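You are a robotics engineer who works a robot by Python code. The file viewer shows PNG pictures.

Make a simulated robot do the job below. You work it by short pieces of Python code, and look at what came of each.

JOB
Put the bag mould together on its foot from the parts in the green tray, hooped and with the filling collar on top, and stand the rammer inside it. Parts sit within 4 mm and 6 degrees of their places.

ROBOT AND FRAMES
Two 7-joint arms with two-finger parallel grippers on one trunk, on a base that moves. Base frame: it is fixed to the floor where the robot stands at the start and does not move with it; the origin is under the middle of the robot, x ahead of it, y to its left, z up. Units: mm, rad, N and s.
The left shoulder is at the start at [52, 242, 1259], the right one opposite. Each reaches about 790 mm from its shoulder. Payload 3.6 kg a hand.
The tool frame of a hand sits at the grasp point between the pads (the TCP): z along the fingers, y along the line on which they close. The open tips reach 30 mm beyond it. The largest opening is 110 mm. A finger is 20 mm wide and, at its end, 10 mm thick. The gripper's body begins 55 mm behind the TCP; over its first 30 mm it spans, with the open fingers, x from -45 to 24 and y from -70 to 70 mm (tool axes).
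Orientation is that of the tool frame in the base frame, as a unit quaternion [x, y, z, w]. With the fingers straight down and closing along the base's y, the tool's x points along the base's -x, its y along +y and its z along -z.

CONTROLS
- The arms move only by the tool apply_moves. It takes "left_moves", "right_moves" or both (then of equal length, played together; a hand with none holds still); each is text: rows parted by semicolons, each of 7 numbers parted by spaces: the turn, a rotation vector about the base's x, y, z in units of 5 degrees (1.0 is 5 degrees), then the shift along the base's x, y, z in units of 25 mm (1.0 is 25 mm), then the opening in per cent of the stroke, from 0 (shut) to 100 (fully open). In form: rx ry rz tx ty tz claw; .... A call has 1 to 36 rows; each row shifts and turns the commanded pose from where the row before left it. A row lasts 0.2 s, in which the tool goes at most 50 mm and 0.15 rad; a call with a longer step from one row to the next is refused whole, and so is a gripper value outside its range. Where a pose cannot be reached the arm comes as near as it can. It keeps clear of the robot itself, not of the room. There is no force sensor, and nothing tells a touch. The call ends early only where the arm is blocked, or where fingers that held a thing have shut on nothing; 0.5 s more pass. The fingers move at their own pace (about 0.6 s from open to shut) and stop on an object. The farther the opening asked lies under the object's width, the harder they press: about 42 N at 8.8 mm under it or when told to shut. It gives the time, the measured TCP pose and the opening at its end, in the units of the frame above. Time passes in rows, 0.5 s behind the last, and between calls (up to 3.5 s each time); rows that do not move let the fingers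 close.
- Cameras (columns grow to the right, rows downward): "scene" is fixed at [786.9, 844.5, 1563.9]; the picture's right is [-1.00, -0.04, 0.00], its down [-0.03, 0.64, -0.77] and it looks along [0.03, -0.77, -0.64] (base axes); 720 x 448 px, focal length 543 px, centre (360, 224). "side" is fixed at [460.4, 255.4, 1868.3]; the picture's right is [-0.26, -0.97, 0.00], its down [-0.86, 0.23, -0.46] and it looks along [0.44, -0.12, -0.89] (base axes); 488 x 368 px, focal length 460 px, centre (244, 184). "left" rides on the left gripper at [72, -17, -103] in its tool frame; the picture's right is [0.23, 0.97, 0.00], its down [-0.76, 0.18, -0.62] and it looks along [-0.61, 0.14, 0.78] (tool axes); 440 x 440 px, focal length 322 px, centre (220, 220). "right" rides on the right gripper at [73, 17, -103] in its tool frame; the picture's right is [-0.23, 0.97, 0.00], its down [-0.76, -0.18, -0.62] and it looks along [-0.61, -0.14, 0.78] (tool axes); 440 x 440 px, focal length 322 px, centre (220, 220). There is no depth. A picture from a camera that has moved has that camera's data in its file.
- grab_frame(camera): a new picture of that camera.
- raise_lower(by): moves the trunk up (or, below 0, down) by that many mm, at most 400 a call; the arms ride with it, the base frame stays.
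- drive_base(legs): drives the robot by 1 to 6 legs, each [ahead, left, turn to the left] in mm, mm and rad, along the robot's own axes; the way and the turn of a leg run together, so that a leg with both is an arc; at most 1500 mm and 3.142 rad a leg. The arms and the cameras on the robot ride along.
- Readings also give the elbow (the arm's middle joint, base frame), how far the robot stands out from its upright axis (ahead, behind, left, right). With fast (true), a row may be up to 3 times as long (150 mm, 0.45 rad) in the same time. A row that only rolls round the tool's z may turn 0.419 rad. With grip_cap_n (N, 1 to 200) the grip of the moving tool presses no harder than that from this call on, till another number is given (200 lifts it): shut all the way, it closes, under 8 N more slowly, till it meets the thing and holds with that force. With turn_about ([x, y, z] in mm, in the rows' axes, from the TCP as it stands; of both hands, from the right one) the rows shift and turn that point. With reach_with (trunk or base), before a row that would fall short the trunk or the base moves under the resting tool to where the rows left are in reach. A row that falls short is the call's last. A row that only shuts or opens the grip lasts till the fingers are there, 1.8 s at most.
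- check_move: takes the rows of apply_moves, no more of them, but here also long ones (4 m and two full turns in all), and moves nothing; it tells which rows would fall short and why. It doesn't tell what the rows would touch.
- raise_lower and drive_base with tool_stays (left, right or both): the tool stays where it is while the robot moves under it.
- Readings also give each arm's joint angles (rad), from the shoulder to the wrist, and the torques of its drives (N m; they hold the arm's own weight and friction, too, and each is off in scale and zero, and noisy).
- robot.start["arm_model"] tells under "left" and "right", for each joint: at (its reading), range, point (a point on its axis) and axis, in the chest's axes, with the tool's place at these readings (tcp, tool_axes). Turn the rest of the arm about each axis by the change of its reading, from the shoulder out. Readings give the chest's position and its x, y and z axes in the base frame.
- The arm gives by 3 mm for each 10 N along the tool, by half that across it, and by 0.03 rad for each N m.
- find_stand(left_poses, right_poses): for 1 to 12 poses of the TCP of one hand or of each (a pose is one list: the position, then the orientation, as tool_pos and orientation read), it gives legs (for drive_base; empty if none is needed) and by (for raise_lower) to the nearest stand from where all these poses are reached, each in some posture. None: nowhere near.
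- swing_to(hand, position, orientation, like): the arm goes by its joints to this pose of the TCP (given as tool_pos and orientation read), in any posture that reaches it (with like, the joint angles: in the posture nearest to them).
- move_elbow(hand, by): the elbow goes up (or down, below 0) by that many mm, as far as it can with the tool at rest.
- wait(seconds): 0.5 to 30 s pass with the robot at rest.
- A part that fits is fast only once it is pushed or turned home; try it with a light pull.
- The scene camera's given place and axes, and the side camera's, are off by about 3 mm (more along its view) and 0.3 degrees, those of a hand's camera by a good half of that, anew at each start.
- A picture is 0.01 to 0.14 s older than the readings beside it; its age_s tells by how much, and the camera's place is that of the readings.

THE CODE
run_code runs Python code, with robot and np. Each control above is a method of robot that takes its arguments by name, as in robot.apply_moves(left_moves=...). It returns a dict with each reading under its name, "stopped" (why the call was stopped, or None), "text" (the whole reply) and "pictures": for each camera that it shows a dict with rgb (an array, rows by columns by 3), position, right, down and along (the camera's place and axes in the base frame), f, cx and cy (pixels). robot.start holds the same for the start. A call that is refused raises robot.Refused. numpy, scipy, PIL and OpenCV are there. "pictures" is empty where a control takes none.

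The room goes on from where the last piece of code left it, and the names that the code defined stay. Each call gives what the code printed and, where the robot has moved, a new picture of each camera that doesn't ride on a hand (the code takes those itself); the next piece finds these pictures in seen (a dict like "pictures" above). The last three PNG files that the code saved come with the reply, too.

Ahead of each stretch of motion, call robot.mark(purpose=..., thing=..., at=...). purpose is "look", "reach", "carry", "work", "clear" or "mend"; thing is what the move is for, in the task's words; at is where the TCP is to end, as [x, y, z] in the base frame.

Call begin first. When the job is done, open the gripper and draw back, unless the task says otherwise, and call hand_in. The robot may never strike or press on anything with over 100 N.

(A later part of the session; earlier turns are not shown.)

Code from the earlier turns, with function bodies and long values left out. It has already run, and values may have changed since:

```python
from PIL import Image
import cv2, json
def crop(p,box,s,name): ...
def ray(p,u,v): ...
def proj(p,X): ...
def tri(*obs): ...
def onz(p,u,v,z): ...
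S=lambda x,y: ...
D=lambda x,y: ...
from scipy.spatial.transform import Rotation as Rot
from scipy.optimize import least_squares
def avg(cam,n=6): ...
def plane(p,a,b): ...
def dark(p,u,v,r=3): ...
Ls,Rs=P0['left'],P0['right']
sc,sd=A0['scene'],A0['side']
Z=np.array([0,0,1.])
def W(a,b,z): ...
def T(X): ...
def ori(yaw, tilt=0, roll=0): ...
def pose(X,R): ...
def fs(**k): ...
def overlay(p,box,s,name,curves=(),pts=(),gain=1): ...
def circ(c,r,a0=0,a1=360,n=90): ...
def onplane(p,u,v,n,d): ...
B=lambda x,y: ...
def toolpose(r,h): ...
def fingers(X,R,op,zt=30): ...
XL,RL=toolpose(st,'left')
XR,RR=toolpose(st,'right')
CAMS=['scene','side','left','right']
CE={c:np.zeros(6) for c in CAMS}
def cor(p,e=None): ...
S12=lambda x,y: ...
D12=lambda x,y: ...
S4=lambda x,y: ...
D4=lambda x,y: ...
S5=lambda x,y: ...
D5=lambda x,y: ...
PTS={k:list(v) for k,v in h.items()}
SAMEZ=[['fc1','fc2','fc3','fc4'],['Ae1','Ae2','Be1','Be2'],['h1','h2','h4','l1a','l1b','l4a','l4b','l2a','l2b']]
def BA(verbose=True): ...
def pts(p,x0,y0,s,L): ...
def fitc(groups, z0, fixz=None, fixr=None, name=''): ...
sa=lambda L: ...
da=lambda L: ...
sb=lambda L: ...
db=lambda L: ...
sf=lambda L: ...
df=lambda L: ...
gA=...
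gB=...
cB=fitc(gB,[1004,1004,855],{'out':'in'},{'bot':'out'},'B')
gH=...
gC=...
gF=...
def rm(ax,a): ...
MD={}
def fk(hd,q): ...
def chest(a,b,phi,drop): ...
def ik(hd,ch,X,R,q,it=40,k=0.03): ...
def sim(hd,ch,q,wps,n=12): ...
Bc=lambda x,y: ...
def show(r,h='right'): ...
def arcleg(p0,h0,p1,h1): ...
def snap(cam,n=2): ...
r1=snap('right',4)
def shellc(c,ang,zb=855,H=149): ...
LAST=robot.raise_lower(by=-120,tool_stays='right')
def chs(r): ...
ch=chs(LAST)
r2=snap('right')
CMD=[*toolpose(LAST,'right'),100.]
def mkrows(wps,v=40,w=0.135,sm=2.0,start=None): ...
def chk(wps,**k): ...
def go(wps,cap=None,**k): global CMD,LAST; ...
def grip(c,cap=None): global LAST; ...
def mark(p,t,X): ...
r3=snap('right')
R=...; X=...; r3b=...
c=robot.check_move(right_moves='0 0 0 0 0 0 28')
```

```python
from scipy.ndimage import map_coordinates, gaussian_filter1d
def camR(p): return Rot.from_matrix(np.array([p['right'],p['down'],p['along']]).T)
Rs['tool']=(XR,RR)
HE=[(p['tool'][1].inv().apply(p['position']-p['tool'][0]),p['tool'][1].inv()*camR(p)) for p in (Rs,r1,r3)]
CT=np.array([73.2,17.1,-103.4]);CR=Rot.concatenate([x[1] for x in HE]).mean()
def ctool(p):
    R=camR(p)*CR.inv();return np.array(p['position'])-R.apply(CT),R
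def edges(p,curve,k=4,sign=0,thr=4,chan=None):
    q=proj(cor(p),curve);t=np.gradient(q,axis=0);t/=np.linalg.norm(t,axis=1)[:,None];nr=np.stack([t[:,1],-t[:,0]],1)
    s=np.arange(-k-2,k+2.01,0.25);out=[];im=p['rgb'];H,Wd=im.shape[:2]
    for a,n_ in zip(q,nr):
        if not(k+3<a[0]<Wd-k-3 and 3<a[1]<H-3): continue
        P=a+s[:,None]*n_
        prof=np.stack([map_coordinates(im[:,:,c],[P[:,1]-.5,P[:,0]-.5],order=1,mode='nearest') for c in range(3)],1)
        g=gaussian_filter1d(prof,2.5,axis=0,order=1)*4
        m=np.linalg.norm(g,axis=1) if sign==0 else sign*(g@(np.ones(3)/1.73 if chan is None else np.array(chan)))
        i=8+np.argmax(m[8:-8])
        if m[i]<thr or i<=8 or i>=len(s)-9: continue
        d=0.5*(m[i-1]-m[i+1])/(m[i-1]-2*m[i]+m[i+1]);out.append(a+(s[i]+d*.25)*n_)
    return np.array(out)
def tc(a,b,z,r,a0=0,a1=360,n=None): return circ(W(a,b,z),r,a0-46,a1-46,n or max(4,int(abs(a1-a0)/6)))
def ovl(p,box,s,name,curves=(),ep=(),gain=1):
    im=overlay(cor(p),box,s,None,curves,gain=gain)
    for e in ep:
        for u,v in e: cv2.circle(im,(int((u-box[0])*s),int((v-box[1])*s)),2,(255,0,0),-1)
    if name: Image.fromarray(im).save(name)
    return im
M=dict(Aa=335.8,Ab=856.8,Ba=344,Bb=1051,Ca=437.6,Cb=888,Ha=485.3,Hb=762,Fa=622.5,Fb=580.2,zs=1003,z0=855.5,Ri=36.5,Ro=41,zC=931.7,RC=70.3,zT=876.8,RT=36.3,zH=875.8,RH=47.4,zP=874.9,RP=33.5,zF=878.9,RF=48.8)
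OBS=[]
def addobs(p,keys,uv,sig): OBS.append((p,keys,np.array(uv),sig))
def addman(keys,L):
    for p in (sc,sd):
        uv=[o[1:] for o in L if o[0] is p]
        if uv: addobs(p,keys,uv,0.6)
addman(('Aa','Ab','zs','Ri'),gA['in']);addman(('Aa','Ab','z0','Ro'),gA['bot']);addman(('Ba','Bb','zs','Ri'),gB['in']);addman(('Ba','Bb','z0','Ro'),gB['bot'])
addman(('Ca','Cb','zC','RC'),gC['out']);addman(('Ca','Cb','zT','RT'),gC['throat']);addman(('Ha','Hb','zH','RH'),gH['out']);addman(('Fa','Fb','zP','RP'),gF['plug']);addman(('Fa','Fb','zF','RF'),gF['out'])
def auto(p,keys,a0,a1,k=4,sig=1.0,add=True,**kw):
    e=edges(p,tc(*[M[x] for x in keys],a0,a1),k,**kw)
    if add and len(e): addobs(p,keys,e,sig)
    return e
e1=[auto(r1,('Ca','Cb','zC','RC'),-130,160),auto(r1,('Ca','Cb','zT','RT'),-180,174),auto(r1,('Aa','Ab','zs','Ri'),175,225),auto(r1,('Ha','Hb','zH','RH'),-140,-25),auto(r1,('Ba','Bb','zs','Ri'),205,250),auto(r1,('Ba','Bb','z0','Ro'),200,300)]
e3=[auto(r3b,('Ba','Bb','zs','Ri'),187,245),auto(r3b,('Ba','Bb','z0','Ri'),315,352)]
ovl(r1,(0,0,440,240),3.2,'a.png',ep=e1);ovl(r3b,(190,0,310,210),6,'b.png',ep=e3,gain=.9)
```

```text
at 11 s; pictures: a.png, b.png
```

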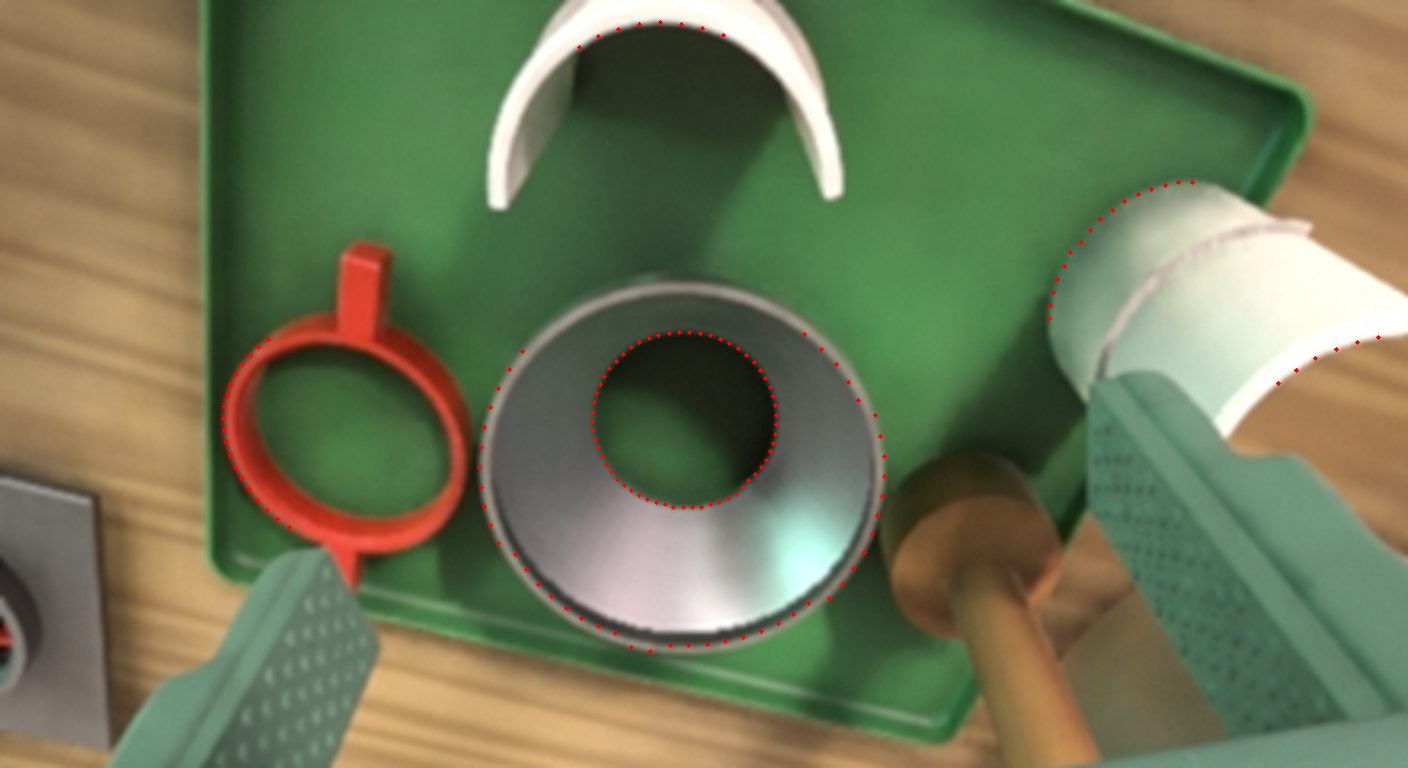

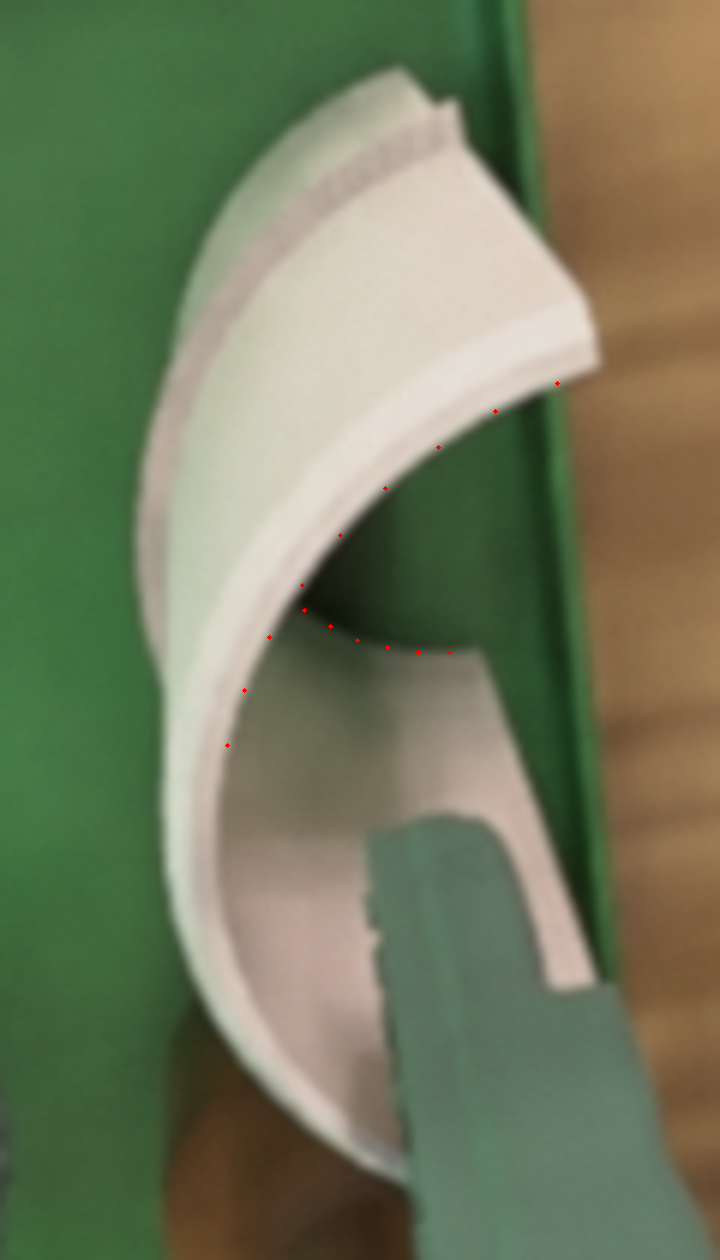

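```python
OBS=[o for o in OBS if not(o[0] is r1 and o[1][2]=='zC')]
q=proj(cor(r1),tc(437.6,888,931.7,70.3,0,10));t=q[1]-q[0];print('normal outward?',np.array([t[1],-t[0]])@(q[0]-proj(cor(r1),W(437.6,888,931.7))[0]))
OUT=1 if np.array([t[1],-t[0]])@(q[0]-proj(cor(r1),W(437.6,888,931.7))[0])>0 else -1
auto(r1,('Ca','Cb','zC','RC'),-130,160,k=2,sign=-OUT);auto(r3b,('Ba','Bb','zs','Ri'),250,320,sign=OUT,thr=2)
addobs(r1,('Aa','Ab','zs','Ri'),np.array([(508,205),(509,165),(822,194),(815,155)])/3.2,1.0)
for k in ['Ae1','Ae2','Be1','Be2']: pass
PTS['Ae1'].append((r1,826/3.2,198/3.2));PTS['Ae2'].append((r1,503/3.2,209/3.2));PTS['Be2'].append((r3b,190+598/6,356/6))
XR,RR=ctool(Rs)
CTL=np.array([72.4,-17.1,-103.4]);XL=Ls['position']-RL.apply(CTL)
X1,R1=ctool(r1);X3,R3=ctool(r3b)
FIN=[(sc,570+197.5/8,150+287.5/8,XL,RL,0,-55),(sc,570+407/8,150+717/8,XL,RL,0,65),(sc,540+200/8,463.5/8,XR,RR,0,-55),(sc,540+330/8,682/8,XR,RR,0,65),
 (Rs,327/3.2,90+261/3.2,XR,RR,10,-55),(Rs,380/3.2,90+360/3.2,XR,RR,-10,-55),(Rs,1091/3.2,90+97/3.2,XR,RR,10,55),(Rs,1090/3.2,90+220/3.2,XR,RR,-10,55),
 (Ls,234/2.5,292/2.5,XL,RL,10,-55),(Ls,234/2.5,388/2.5,XL,RL,-10,-55),(Ls,852/2.5,427/2.5,XL,RL,10,55),(Ls,809/2.5,508/2.5,XL,RL,-10,55),
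 (r3b,60+435/3.6,553/3.6,X3,R3,10,-15.65),(r3b,60+687/3.6,499/3.6,X3,R3,10,15.65)]
def cres(p,uv,c,r):
    # signed pixel distance of uv to the projected horizontal circle
    d=np.array(p['along'])+np.outer((uv[:,0]-p['cx'])/p['f'],p['right'])+np.outer((uv[:,1]-p['cy'])/p['f'],p['down']);o=np.array(p['position'])
    P=o+d*((c[2]-o[2])/d[:,2])[:,None];v=P-c;v/=np.linalg.norm(v,axis=1)[:,None]
    Q=c+r*v;q=proj(p,Q);t=proj(p,Q+np.cross(Z,v)*.1)-q;t/=np.linalg.norm(t,axis=1)[:,None]
    return (uv-q)[:,0]*t[:,1]-(uv-q)[:,1]*t[:,0]
def BA2():
    names=list(PTS);X0=np.array([tri(*[(cor(p),u,v) for p,u,v in PTS[n]])[0] for n in names]);mk=list(M);m0=np.array([M[k] for k in mk],float);nm=len(mk)
    def res(x,rep=False):
        E={c:x[6*i:6*i+6] for i,c in enumerate(CAMS)};zt=x[24];m=dict(zip(mk,x[25:25+nm]));X=x[25+nm:].reshape(-1,3);r=list((x[25:25+nm]-m0)/20);cache={}
        def C(p):
            if id(p) not in cache: cache[id(p)]=cor(p,E[p['cam']])
            return cache[id(p)]
        for c in CAMS: r+=list(E[c]/(np.array([3,3,5,.3,.3,.3])*(1 if c in('scene','side') else .6)))
        r.append((zt-29.5)/1)
        for n,P in zip(names,X):
            for p,u,v in PTS[n]: r+=list((proj(C(p),P)[0]-[u,v])/(0.4 if p['cam'] in('scene','side') else 0.8))
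        for p,u,v,TX,TR,a,b in FIN:
            e=proj(C(p),TX+TR.apply([a,b,zt]))[0]-[u,v];r+=list(e/(0.5 if p['cam'] in('scene','side') else 1.2))
            if rep: print('fin',p['cam'],e,end='; ')
        for g in SAMEZ:
            z=np.array([X[names.index(n)][2] for n in g]);r+=list((z-z.mean())/0.3)
        for p,k,uv,sig in OBS:
            e=cres(C(p),uv,W(m[k[0]],m[k[1]],m[k[2]]),m[k[3]]);r+=list(e/sig)
            if rep and p['cam']=='right': print('\n',k,len(e),np.sqrt(np.mean(e**2)).round(2),end='')
        return np.array(r)
    s=least_squares(res,np.r_[np.concatenate([CE[c] for c in CAMS]),29.5,m0,X0.ravel()],loss='soft_l1',f_scale=2);res(s.x,True);print()
    for i,c in enumerate(CAMS): CE[c]=s.x[6*i:6*i+6];print(c,CE[c])
    M.update(dict(zip(mk,s.x[25:25+nm])));print('zt',s.x[24],'cost',s.cost,{k:round(float(v),1) for k,v in M.items()})
    return dict(zip(names,s.x[25+nm:].reshape(-1,3)))
PX=BA2()
for k in ['Ae1','Ae2','Be1','Be2','k1','k2','fc1','fc2','fc3','fc4','ram']: print(k,T(PX[k]))
c3=cor(r3b)
for n,(u,v,z) in dict(top_in=(190+600/6,366/6,M['zs']),bot_in=(190+483/6,649/6,M['z0']),bot_out=(190+403/6,66/6,M['z0'])).items():
    t=T(onz(c3,u,v,z));d=t[:2]-[M['Ba'],M['Bb']];print(n,t,np.degrees(np.arctan2(d[1],d[0])),np.hypot(*d))
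print('tool',T(X3),[T(v).round(4).tolist() for v in R3.as_matrix().T])
```

```text
normal outward? -169.8859198999294
fin scene [0.78 0.38]; fin scene [ 0.38 -0.19]; fin scene [-0.2  -0.04]; fin scene [-0.23 -0.08]; fin right [ 0.06 -1.04]; fin right [0.94 1.46]; fin right [-0.9  -0.89]; fin right [-0.62  1.67]; fin left [ 0.06 -1.28]; fin left [0.44 3.27]; fin left [ 0.12 -1.11]; fin left [-1.12  1.07]; fin right [ 0.79 -0.15]; fin right [-1.72  0.35]; 
 ('Ca', 'Cb', 'zT', 'RT') 59 0.23
 ('Aa', 'Ab', 'zs', 'Ri') 8 0.22
 ('Ha', 'Hb', 'zH', 'RH') 19 0.21
 ('Ba', 'Bb', 'zs', 'Ri') 6 0.41
 ('Ba', 'Bb', 'z0', 'Ro') 16 0.35
 ('Ba', 'Bb', 'zs', 'Ri') 9 0.37
 ('Ba', 'Bb', 'z0', 'Ri') 6 0.15
 ('Ca', 'Cb', 'zC', 'RC') 48 0.11
 ('Ba', 'Bb', 'zs', 'Ri') 11 1.13
 ('Aa', 'Ab', 'zs', 'Ri') 4 0.74
scene [-4.53 -2.26 -1.07 -0.32 -0.14 -0.16]
side [-0.01 -0.18 -0.6  -0.1  -0.01 -0.02]
left [0.34 0.69 5.14 0.09 0.07 0.06]
right [-0.23  1.77  0.06  0.23  0.05 -0.14]
zt 29.803382905218154 cost 64.35739459118113 {'Aa': 337.1, 'Ab': 857.3, 'Ba': 346.5, 'Bb': 1051.7, 'Ca': 439.0, 'Cb': 888.8, 'Ha': 487.1, 'Hb': 762.2, 'Fa': 623.4, 'Fb': 580.2, 'zs': 1002.1, 'z0': 852.0, 'Ri': 36.6, 'Ro': 40.7, 'zC': 930.0, 'RC': 70.4, 'zT': 873.7, 'RT': 36.2, 'zH': 873.8, 'RH': 47.5, 'zP': 874.1, 'RP': 33.6, 'zF': 878.2, 'RF': 49.0}
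Ae1 [ 323.37  892.64 1002.2 ]
Ae2 [ 347.19  820.56 1002.23]
Be1 [ 385.86 1048.98 1002.18]
Be2 [ 308.57 1049.41 1002.22]
k1 [623.06 619.32 875.88]
k2 [621.65 541.31 876.57]
fc1 [698.21 654.32 859.52]
fc2 [698.28 504.37 859.59]
fc3 [548.64 506.72 859.6 ]
fc4 [550.73 654.24 859.5 ]
ram [ 454.87 1017.3  1127.69]
top_in [ 309.43 1050.09 1002.13] -177.57627888924276 37.110374187158115
bot_in [ 383.4  1051.28  852.01] -0.5937653512457446 36.89321767365467
bot_out [ 304.92 1050.58  852.01] -178.50916577848093 41.59642505322462
tool [ 343.53 1011.54 1047.82] [[-1.0, -0.0057, 0.0035], [-0.0057, 1.0, 0.0015], [-0.0035, 0.0015, -1.0]]
at 11 s; pictures: none, as the robot has not moved
```

```python
def st8(p=None):
    p=p or snap('right');X,R=ctool(p);p['ct']=(X,R)
    print('   true tool',T(X),'cmd-true',T(CMD[0]-X),'rot cmd-true',np.degrees(T((CMD[1]*R.inv()).as_rotvec())));return p
mark('reach','first mould half',W(347,1013.6,997))
go([(W(348.0,1013.6,997),ori(0.3),24,25)],sm=1.5)
r4=st8()
X,R=r4['ct']
ovl(r4,(100,0,400,300),4,'a.png',[tc(M['Ba'],M['Bb'],M['zs'],36.6,182,359),tc(M['Ba'],M['Bb'],M['z0'],40.7,182,359),tc(M['Ba'],M['Bb'],M['z0'],36.6,182,359)]+fingers(X,R,r4['op'],29.8))
```

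```text
t 11.9 stopped None | TCP [ 347.23 1013.42  996.7 ] open 28.2 q [1.977, 0.255, -1.7, 1.555, -1.927, 1.812, -1.915] elbow [ 386.    729.09 1199.5 ] tq [14.85, 1.1, 5.44, -2.19, -0.05, 0.05, -0.15]
   tool axes (table frame) [[-1.0, -0.002, 0.005], [-0.002, 1.0, 0.002], [-0.005, 0.002, -1.0]]
   rows 4 miss [-0.77 -0.18 -0.3 ] [ 0.12  0.3  -0.2 ] chest z 1142.2
   true tool [ 347.99 1013.    996.66] cmd-true [0.01 0.6  0.34] rot cmd-true [ 0.07 -0.28  0.28]
at 12 s; pictures: scene, side, a.png
```

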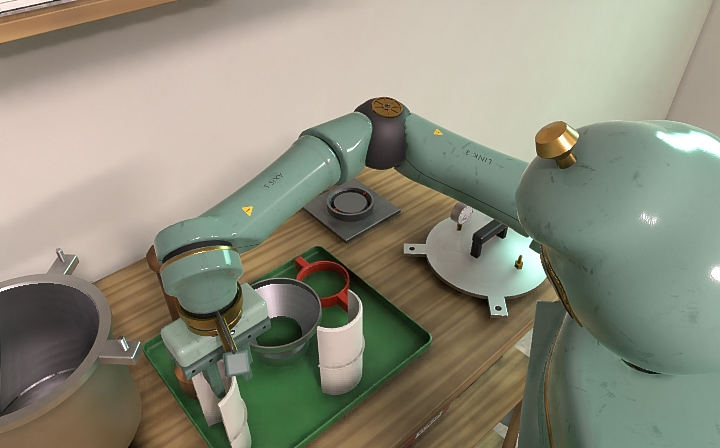

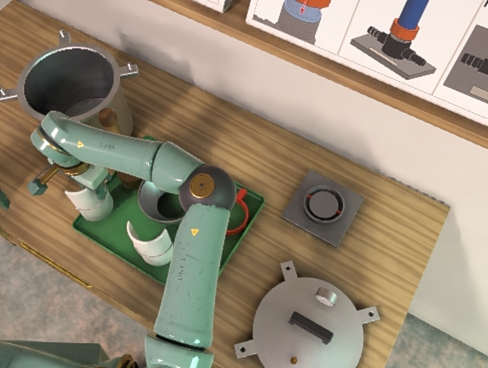

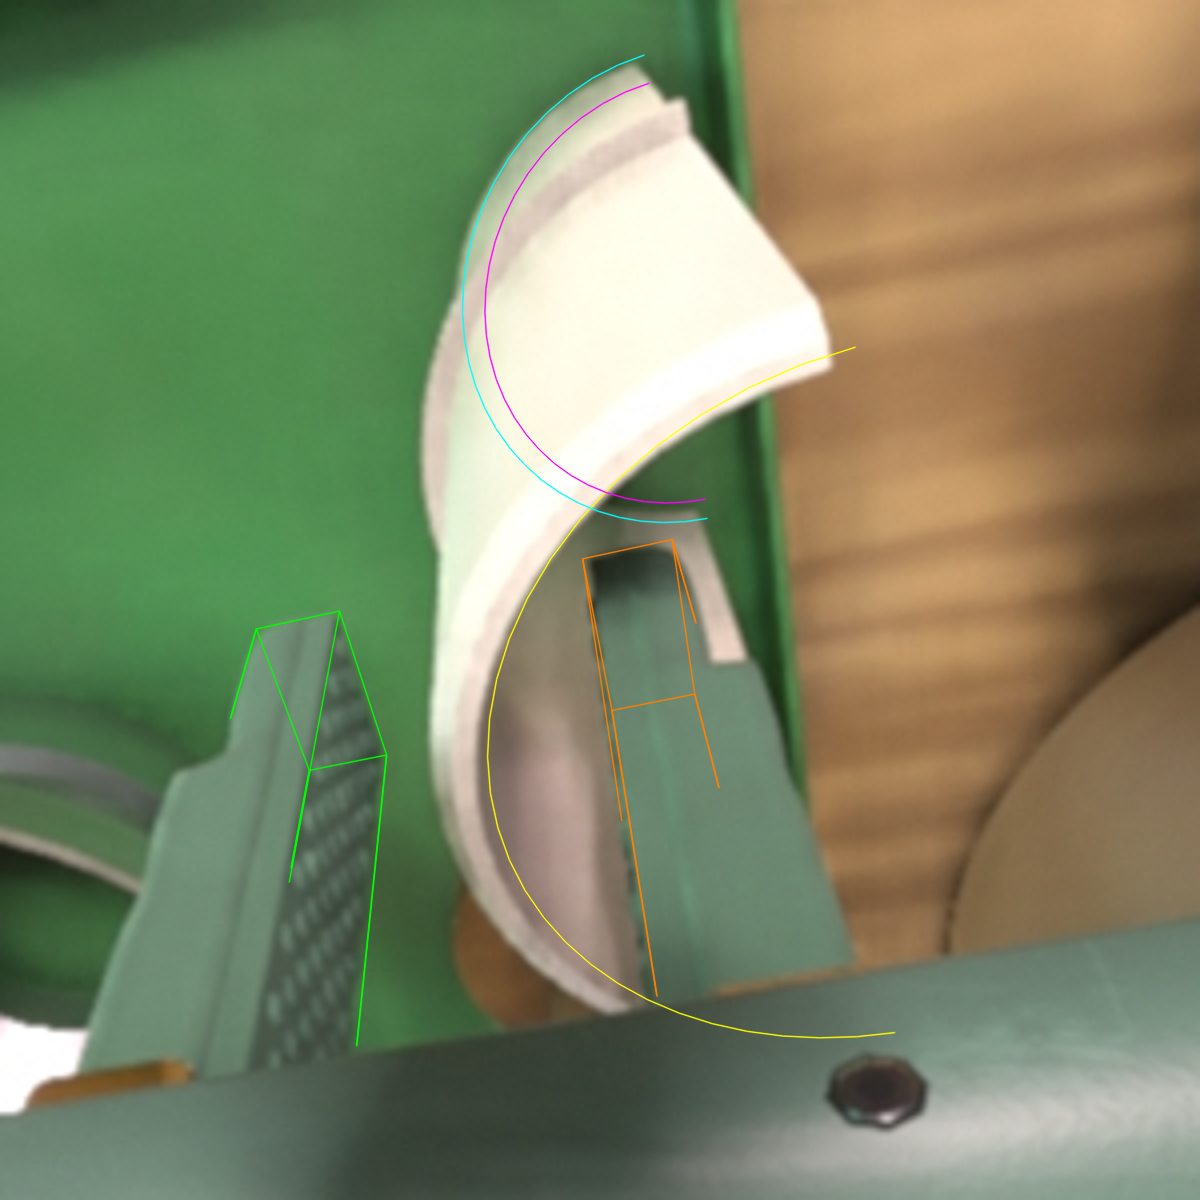

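```python
grip(0)
r5=st8();X,R=r5['ct']
ovl(r5,(100,0,400,300),4,'a.png',[tc(M['Ba'],M['Bb'],M['zs'],36.6,182,359),tc(M['Ba'],M['Bb'],M['z0'],40.7,182,359),tc(M['Ba'],M['Bb'],M['z0'],36.6,182,359)])
```

```text
t 13.0 stopped None | TCP [ 347.02 1013.34  997.1 ] open 4.4 q [1.979, 0.257, -1.7, 1.559, -1.925, 1.812, -1.922] elbow [ 386.    729.09 1199.5 ] tq [16.28, 1.83, 5.44, -1.51, -0.03, 0.17, -0.03]
   tool axes (table frame) [[-1.0, -0.01, 0.004], [-0.01, 1.0, 0.0], [-0.004, 0.0, -1.0]]
   true tool [ 347.9  1013.48  997.67] cmd-true [ 0.1   0.12 -0.67] rot cmd-true [ 0.04 -0.19 -0.28]
at 13 s; pictures: scene, side, a.png
```

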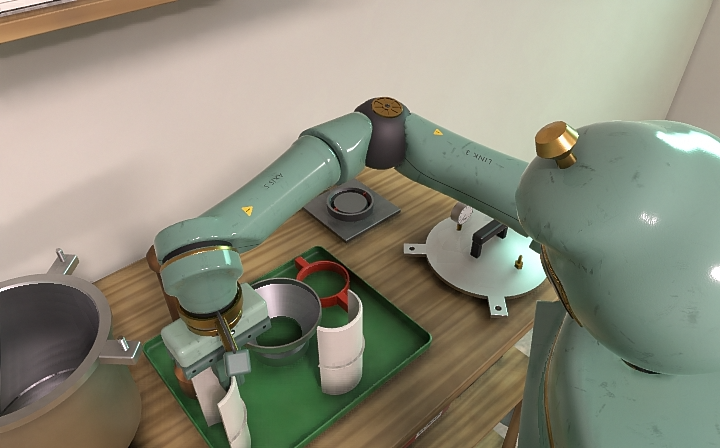

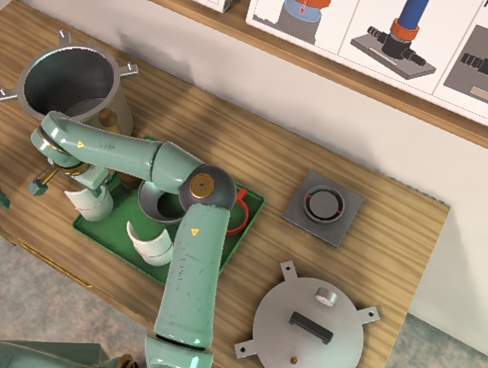

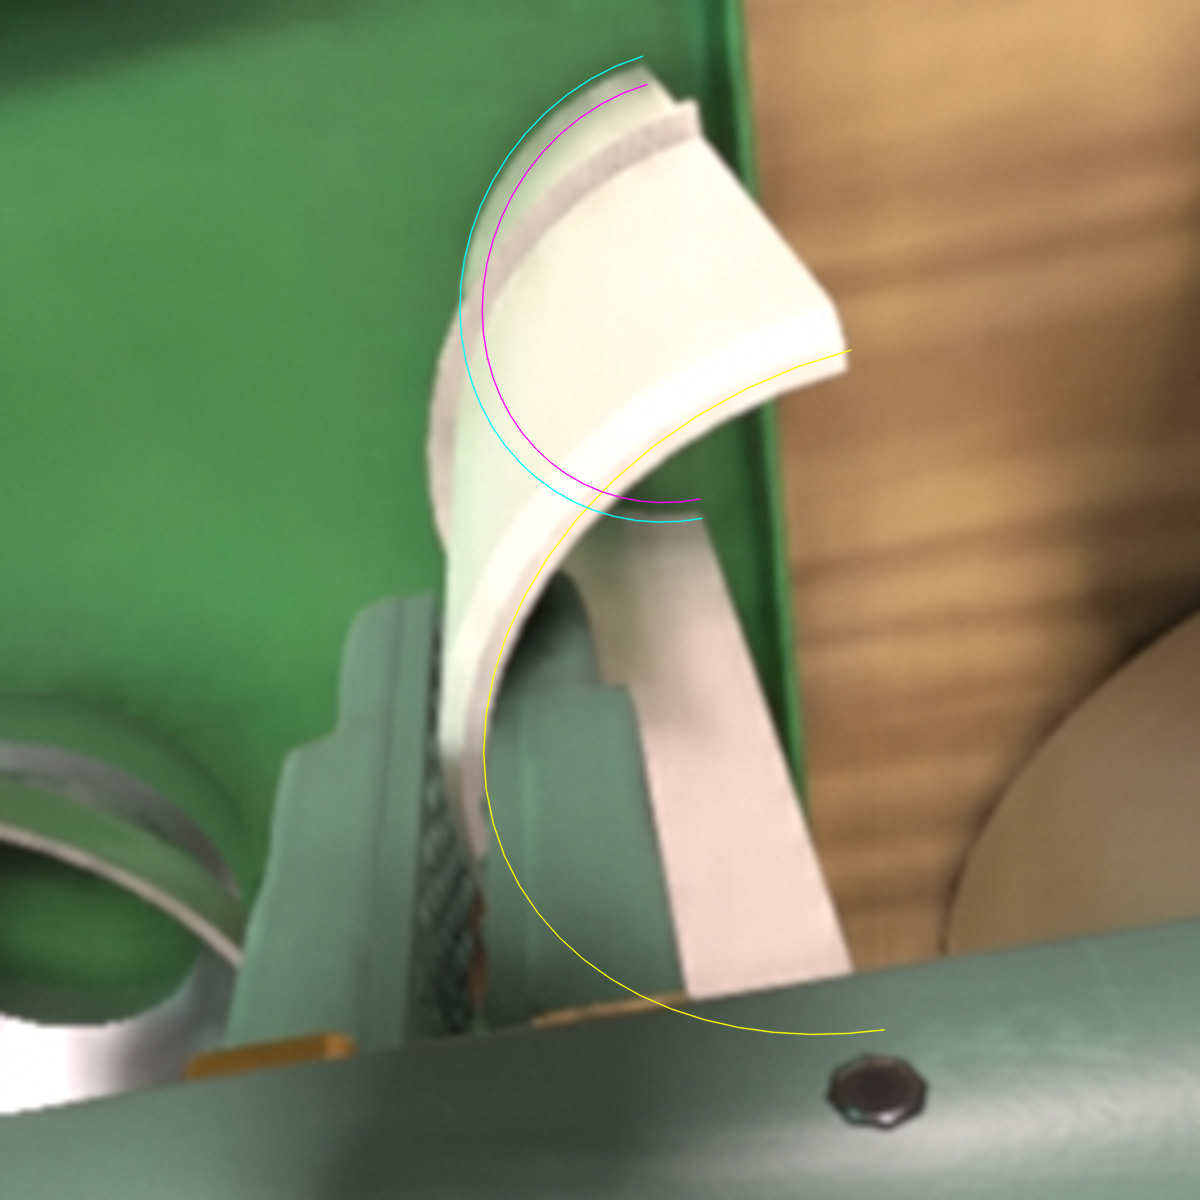

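```python
mark('carry','first mould half',W(585.4,580.6,1005))
go([(W(348,1013.6,1100),ori(0),0,35),(W(355,965,1170),ori(-12),0),(W(400,800,1168),ori(-50),0),(W(480,675,1075),ori(-80),0),(W(580,585,1046),ori(-90.6),0),(W(585.4,580.6,1032),ori(-90.6),0,15)])
r6=st8();X,R=r6['ct'];s6=snap('scene')
def footc(): return [tc(M['Fa'],M['Fb'],M['zP'],M['RP']),tc(M['Fa'],M['Fb'],M['zF'],M['RF'])]
ovl(r6,(130,0,400,240),5,'a.png',footc())
ovl(s6,(290,80,420,250),7,'b.png',footc())
```

```text
t 17.6 stopped None | TCP [ 584.29  579.86 1033.1 ] open 4.4 q [2.232, 1.241, -1.923, 1.4, -2.154, 2.084, -1.616] elbow [ 338.09  430.87 1184.2 ] tq [10.56, -6.83, 6.09, -1.71, 0.02, 0.08, -0.06]
   tool axes (table frame) [[0.008, 1.0, -0.006], [1.0, -0.008, -0.0], [-0.0, -0.006, -1.0]]
   rows 21 miss [-1.11 -0.74  1.1 ] [-0.36  0.02  0.14] chest z 1142.0
   true tool [ 583.73  579.15 1032.46] cmd-true [ 1.67  1.45 -0.46] rot cmd-true [ 0.18 -0.08 -0.26]
at 18 s; pictures: scene, side, a.png, b.png
```

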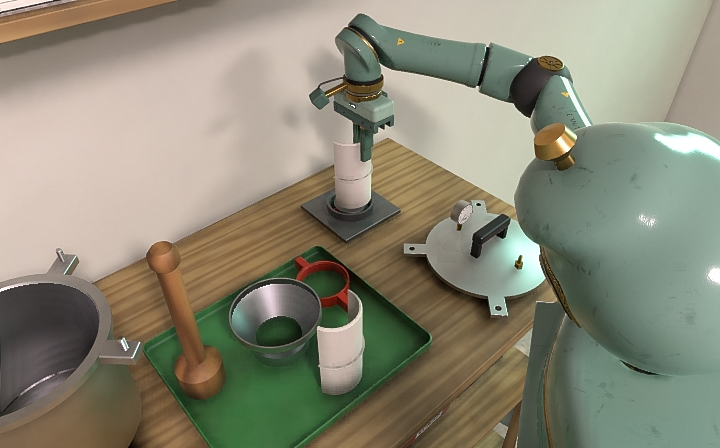

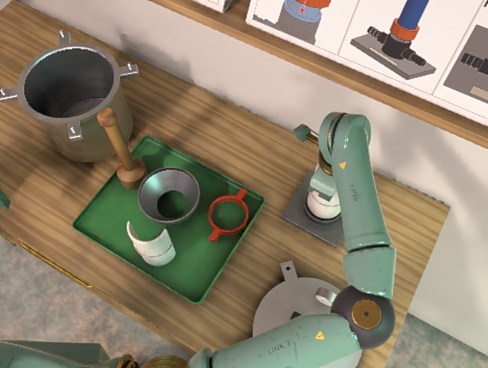

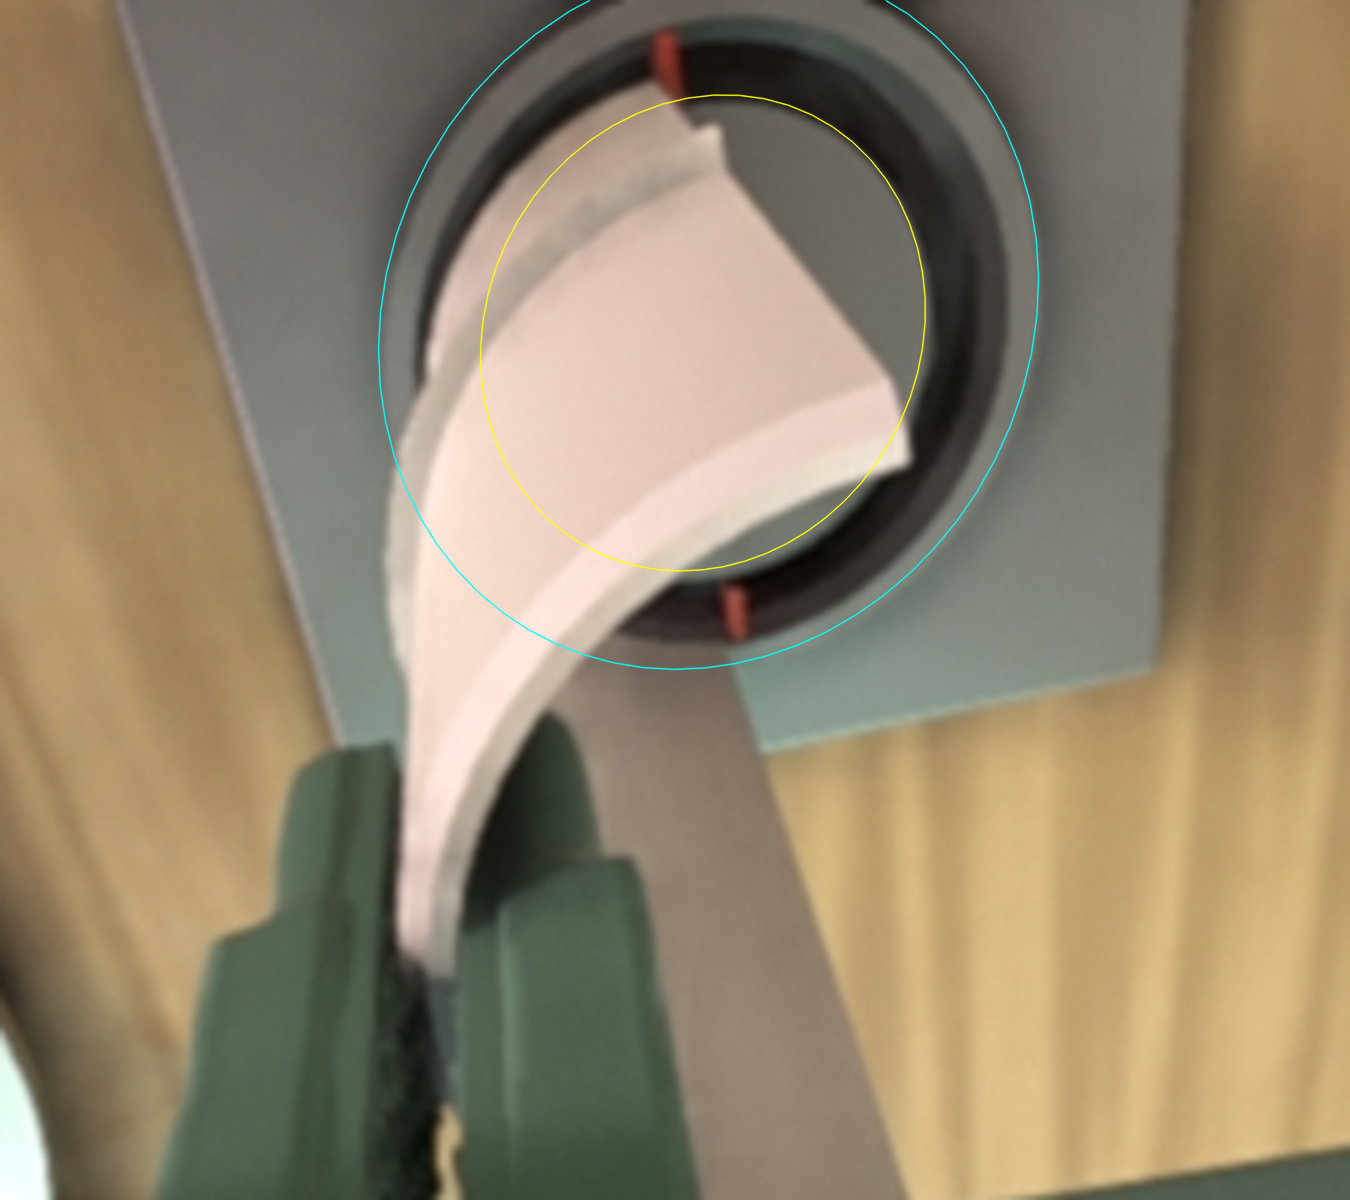

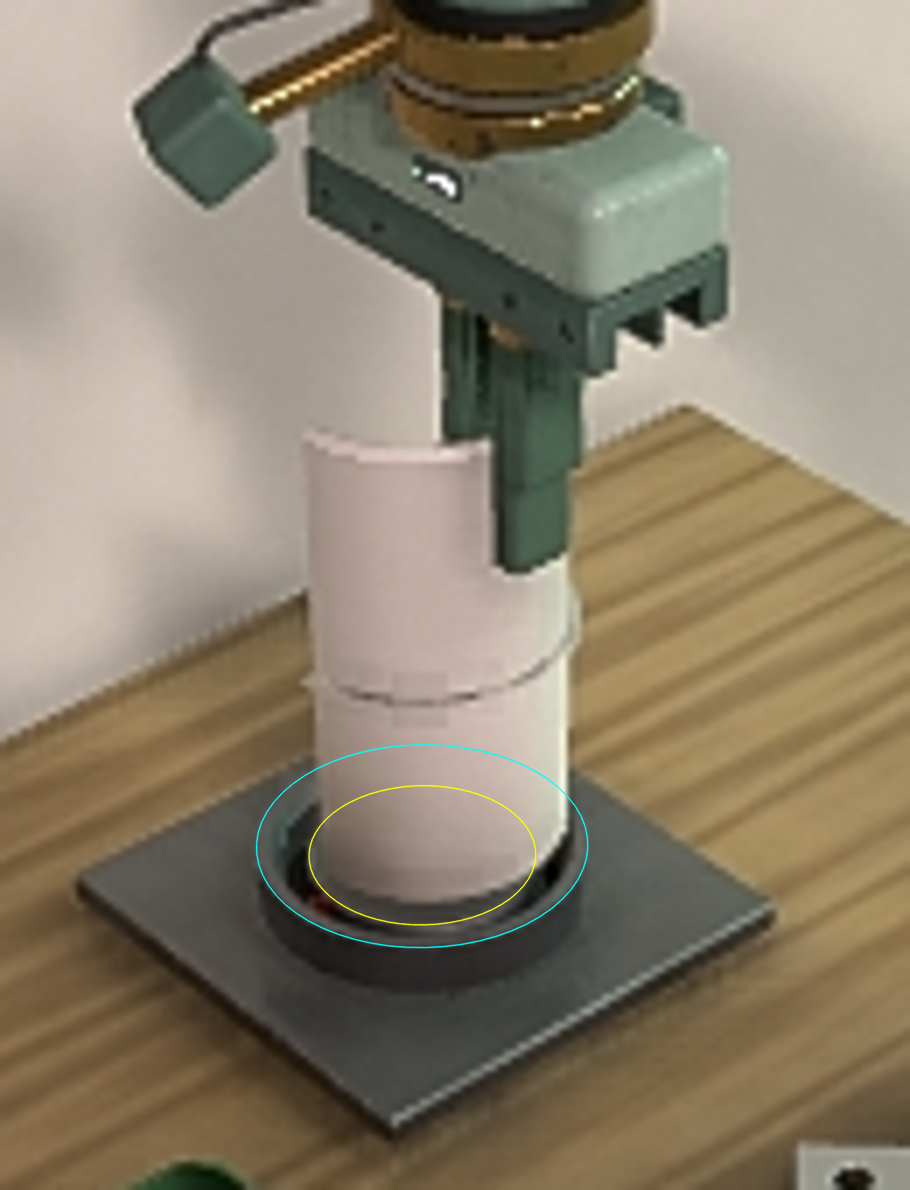

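```python
def fit1(p,uv,z,r=None,c0=None):
    pc=cor(p);uv=np.array(uv,float)
    c0=c0 if c0 is not None else (M['Fa'],M['Fb'])
    s=least_squares(lambda x:cres(pc,uv,W(x[0],x[1],z),r or x[2]),[*c0]+([] if r else [40]),loss='soft_l1',f_scale=.5)
    return s.x.round(2),round(float(np.sqrt(np.mean(s.fun**2))),2),len(uv)
Fa,Fb=M['Fa'],M['Fb'];zb=887.3
ep=edges(r6,tc(Fa+.5,Fb-1,M['zP'],M['RP'],-75,78,30),3,sign=-OUT)
ei=edges(r6,tc(Fa+.5,Fb-1,M['zF'],44.5,-80,20,20),2,sign=OUT);ei2=edges(r6,tc(Fa+.5,Fb-1,M['zF'],44.5,110,160,10),3,sign=OUT)
es=edges(r6,tc(Fa-1,Fb-2,zb,40.7,100,160,16),4,sign=-OUT)
print('plug',fit1(r6,ep,M['zP']),fit1(r6,ep,M['zP'],M['RP']),'ring in',fit1(r6,np.vstack([ei,ei2]),M['zF']))
print('shell',fit1(r6,es,zb,40.7))
c6=cor(r6);H6=lambda x,y,z:T(onz(c6,130+x/5,y/5,z))
print('keys',H6(667,65,876),H6(735,612,876),'shell corners out',H6(655,80,zb),'in',H6(727,643,zb))
print('top inner corner',H6(911,463,zb+150))
ess=edges(s6,tc(Fa-1,Fb-2,zb,40.7,110,215,20),2,sign=-OUT);print('scene shell',fit1(s6,ess,zb,40.7),fit1(s6,ess,zb+1,40.7))
ovl(r6,(190,0,350,150),8,'a.png',ep=[ep,ei,ei2,es],gain=1.25)
```

```text
plug (array([623.56, 578.75,  34.21]), 0.72, 29) (array([624.24, 578.9 ]), 0.73, 29) ring in (array([623.84, 578.8 ,  44.33]), 0.07, 30)
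shell (array([621.62, 577.84]), 0.1, 16)
keys [623.73 618.53 876.  ] [623.27 539.29 876.  ] shell corners out [620.95 618.66 887.3 ] in [620.4  539.28 887.3 ]
top inner corner [ 620.83  615.33 1037.3 ]
scene shell (array([623.37, 577.86]), 0.13, 20) (array([622.44, 578.7 ]), 0.13, 20)
at 18 s; pictures: a.png
```

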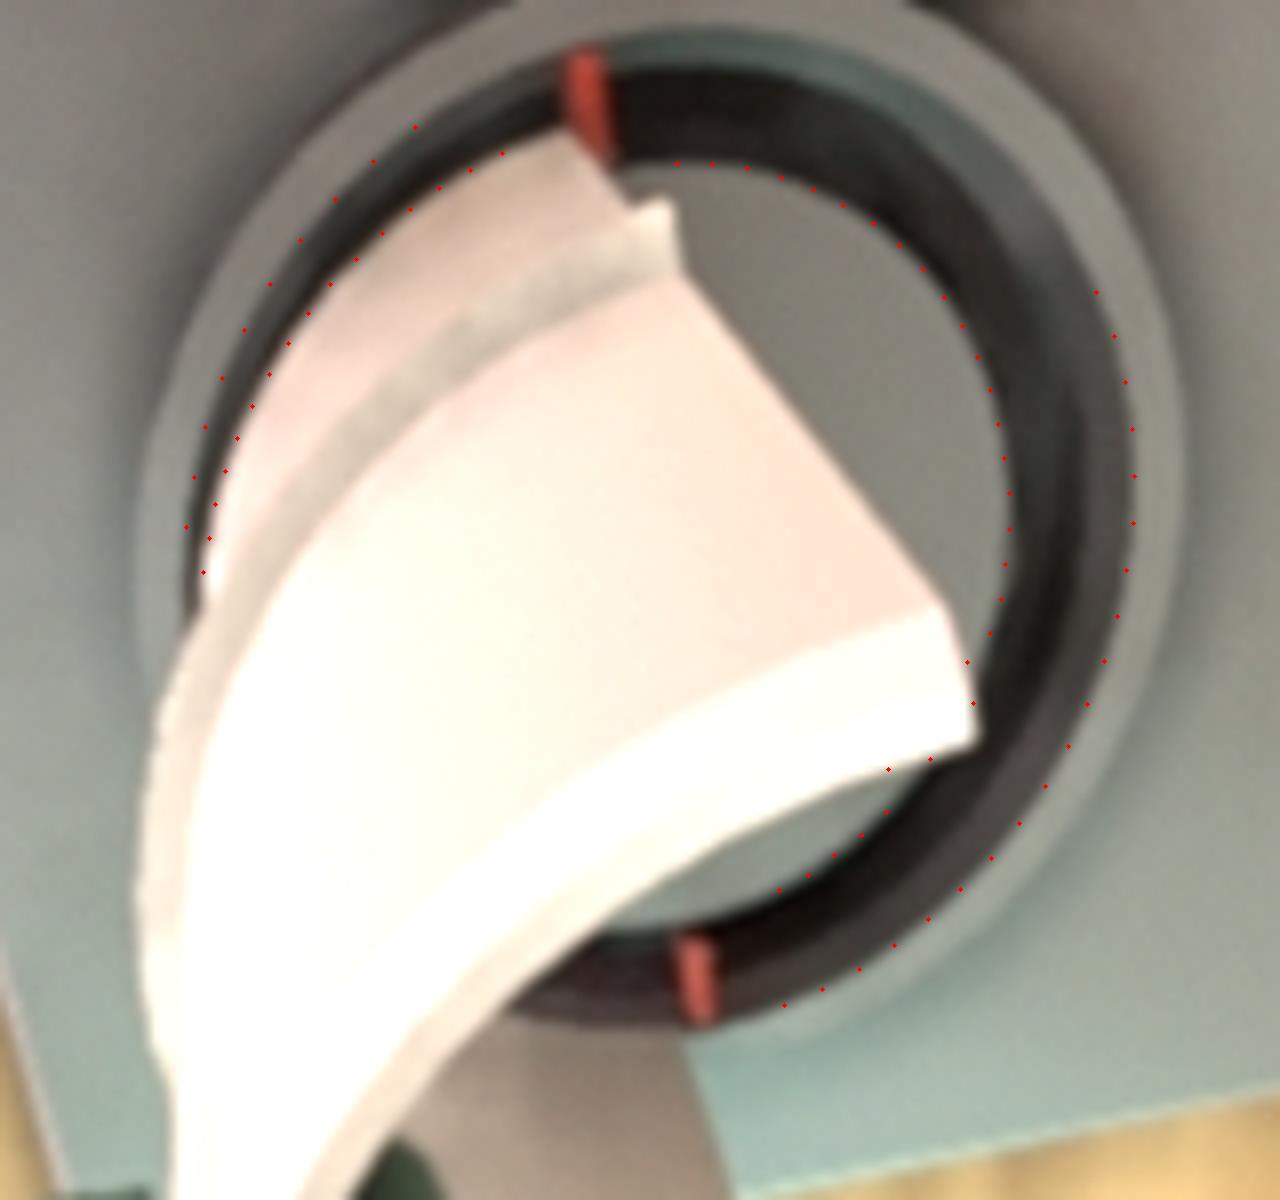

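```python
mark('carry','first mould half',W(586.5,581.5,1003))
go([(W(586.4,581.4,1025),ori(-90.6),0,8),(W(586.4,581.4,1002.5),ori(-90.6),0,7)],sm=1)
r7=st8();s7=snap('scene')
ovl(r7,(130,0,400,240),4,'a.png',footc())
ovl(s7,(290,110,420,250),8,'b.png',footc()+[tc(Fa,Fb,1009.5,36.6,92,268),tc(Fa,Fb,934.5,44,92,268)])
```

```text
t 19.1 stopped None | TCP [ 583.98  581.41 1005.6 ] open 4.4 q [2.157, 1.257, -1.908, 1.419, -2.122, 1.995, -1.56] elbow [ 341.73  429.02 1176.4 ] tq [8.94, -4.99, 5.05, -0.68, 0.06, -0.15, -0.09]
   tool axes (table frame) [[0.008, 1.0, -0.003], [1.0, -0.008, 0.003], [0.003, -0.003, -1.0]]
   rows 6 miss [-2.42  0.01  3.1 ] [-0.19 -0.17  0.14] chest z 1142.1
   true tool [ 584.39  582.62 1005.75] cmd-true [ 2.01 -1.22 -3.25] rot cmd-true [ 0.11 -0.01 -0.22]
at 19 s; pictures: scene, side, a.png, b.png
```

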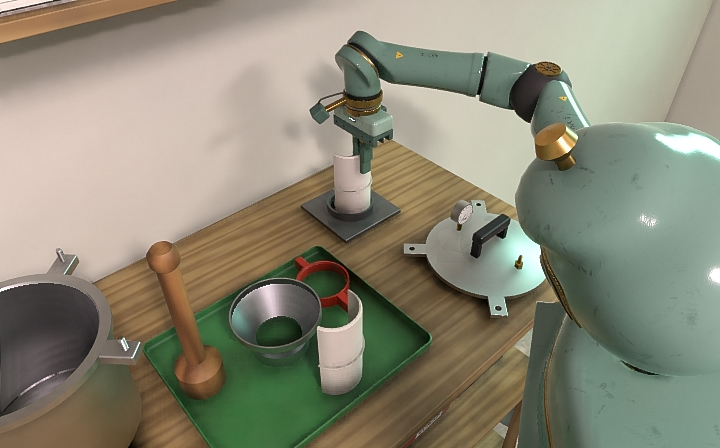

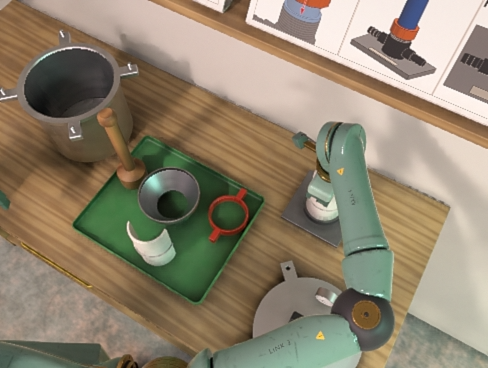

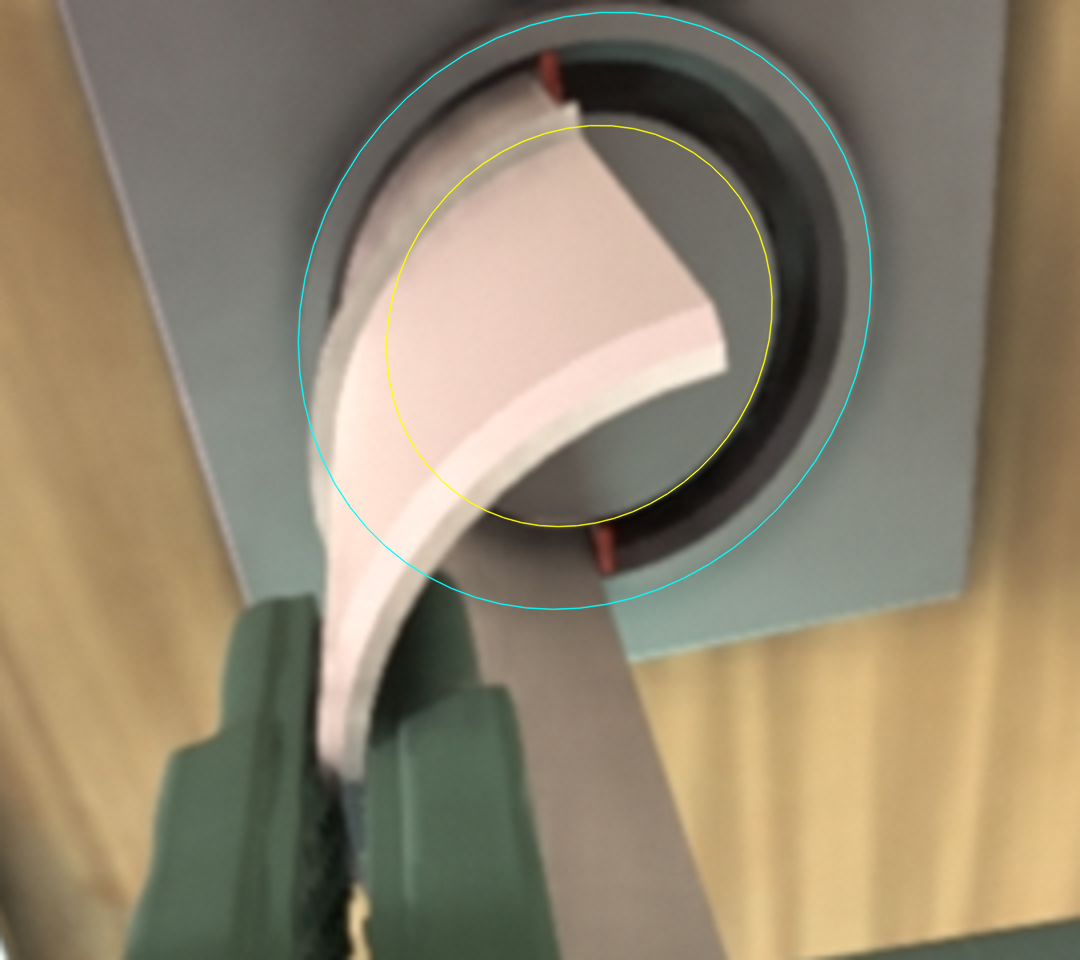

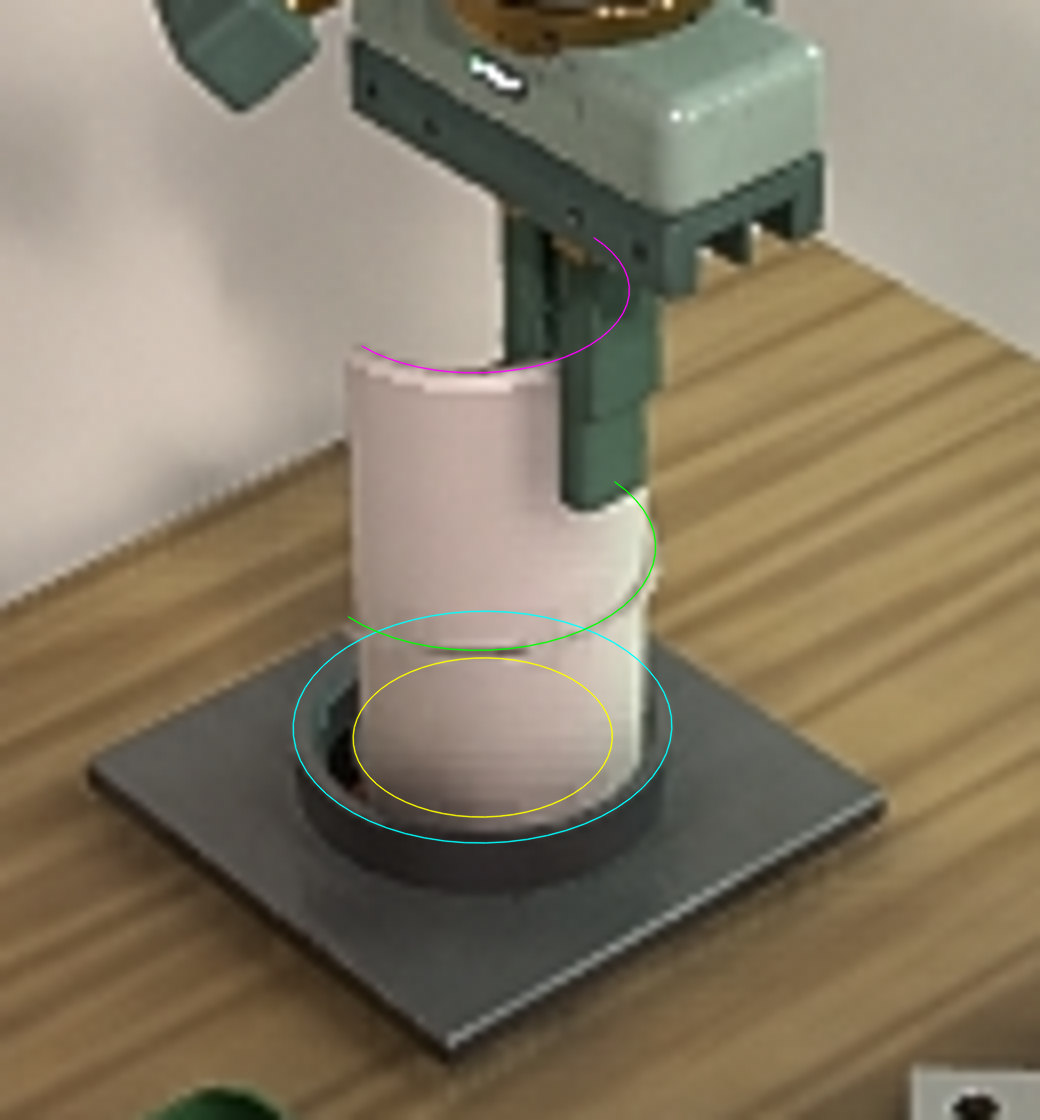

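```python
mark('clear','first mould half',W(585,581,1060))
grip(24)
PA=np.array([337.1,857.3])+38*np.array([np.cos(np.radians(198.3)),np.sin(np.radians(198.3))]);print(PA)
mark('reach','second mould half',W(*PA,997))
go([(W(585.4,581,1075),ori(-90.6),24,30),(W(PA[0]+10,PA[1]-10,1068),ori(-71.7),26),(W(*PA,1046),ori(-71.7),26,20)])
r8=st8();X,R=r8['ct'];s8=snap('scene')
def shc(a,b,ang,z0=852): return [tc(a,b,z0+150,36.6,ang-88,ang+88),tc(a,b,z0,40.7,ang-88,ang+88),tc(a,b,z0,36.6,ang-88,ang+88)]
ovl(r8,(130,0,400,240),4,'a.png',shc(337.1,857.3,198.3)+fingers(X,R,r8['op'],29.8))
ovl(s8,(290,140,420,250),8,'b.png',footc()+shc(Fa,Fb,180,860)[:1])
```

```text
t 20.0 stopped None | TCP [ 584.99  580.16 1003.1 ] open 26.5 q [2.154, 1.258, -1.906, 1.422, -2.121, 1.99, -1.557] elbow [ 338.29  427.62 1174.3 ] tq [10.64, -4.69, 5.99, -1.23, -0.11, 0.21, -0.21]
   tool axes (table frame) [[0.008, 1.0, -0.005], [1.0, -0.008, 0.002], [0.002, -0.005, -1.0]]
[301.02 845.37]
t 23.7 stopped None | TCP [ 299.33  844.9  1044.6 ] open 26.5 q [2.072, 0.742, -1.546, 2.227, -1.897, 1.977, -0.527] elbow [ 395.93  573.39 1216.1 ] tq [10.7, -0.56, 4.48, -2.48, -0.16, 0.05, -0.09]
   tool axes (table frame) [[-0.313, 0.95, -0.003], [0.95, 0.313, 0.001], [0.002, -0.002, -1.0]]
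   rows 16 miss [-1.7  -0.47 -1.4 ] [-0.14 -0.09 -0.04] chest z 1141.9
   true tool [ 299.24  845.8  1045.68] cmd-true [ 1.78 -0.43  0.32] rot cmd-true [ 0.07 -0.11  0.22]
at 24 s; pictures: scene, side, a.png, b.png
```

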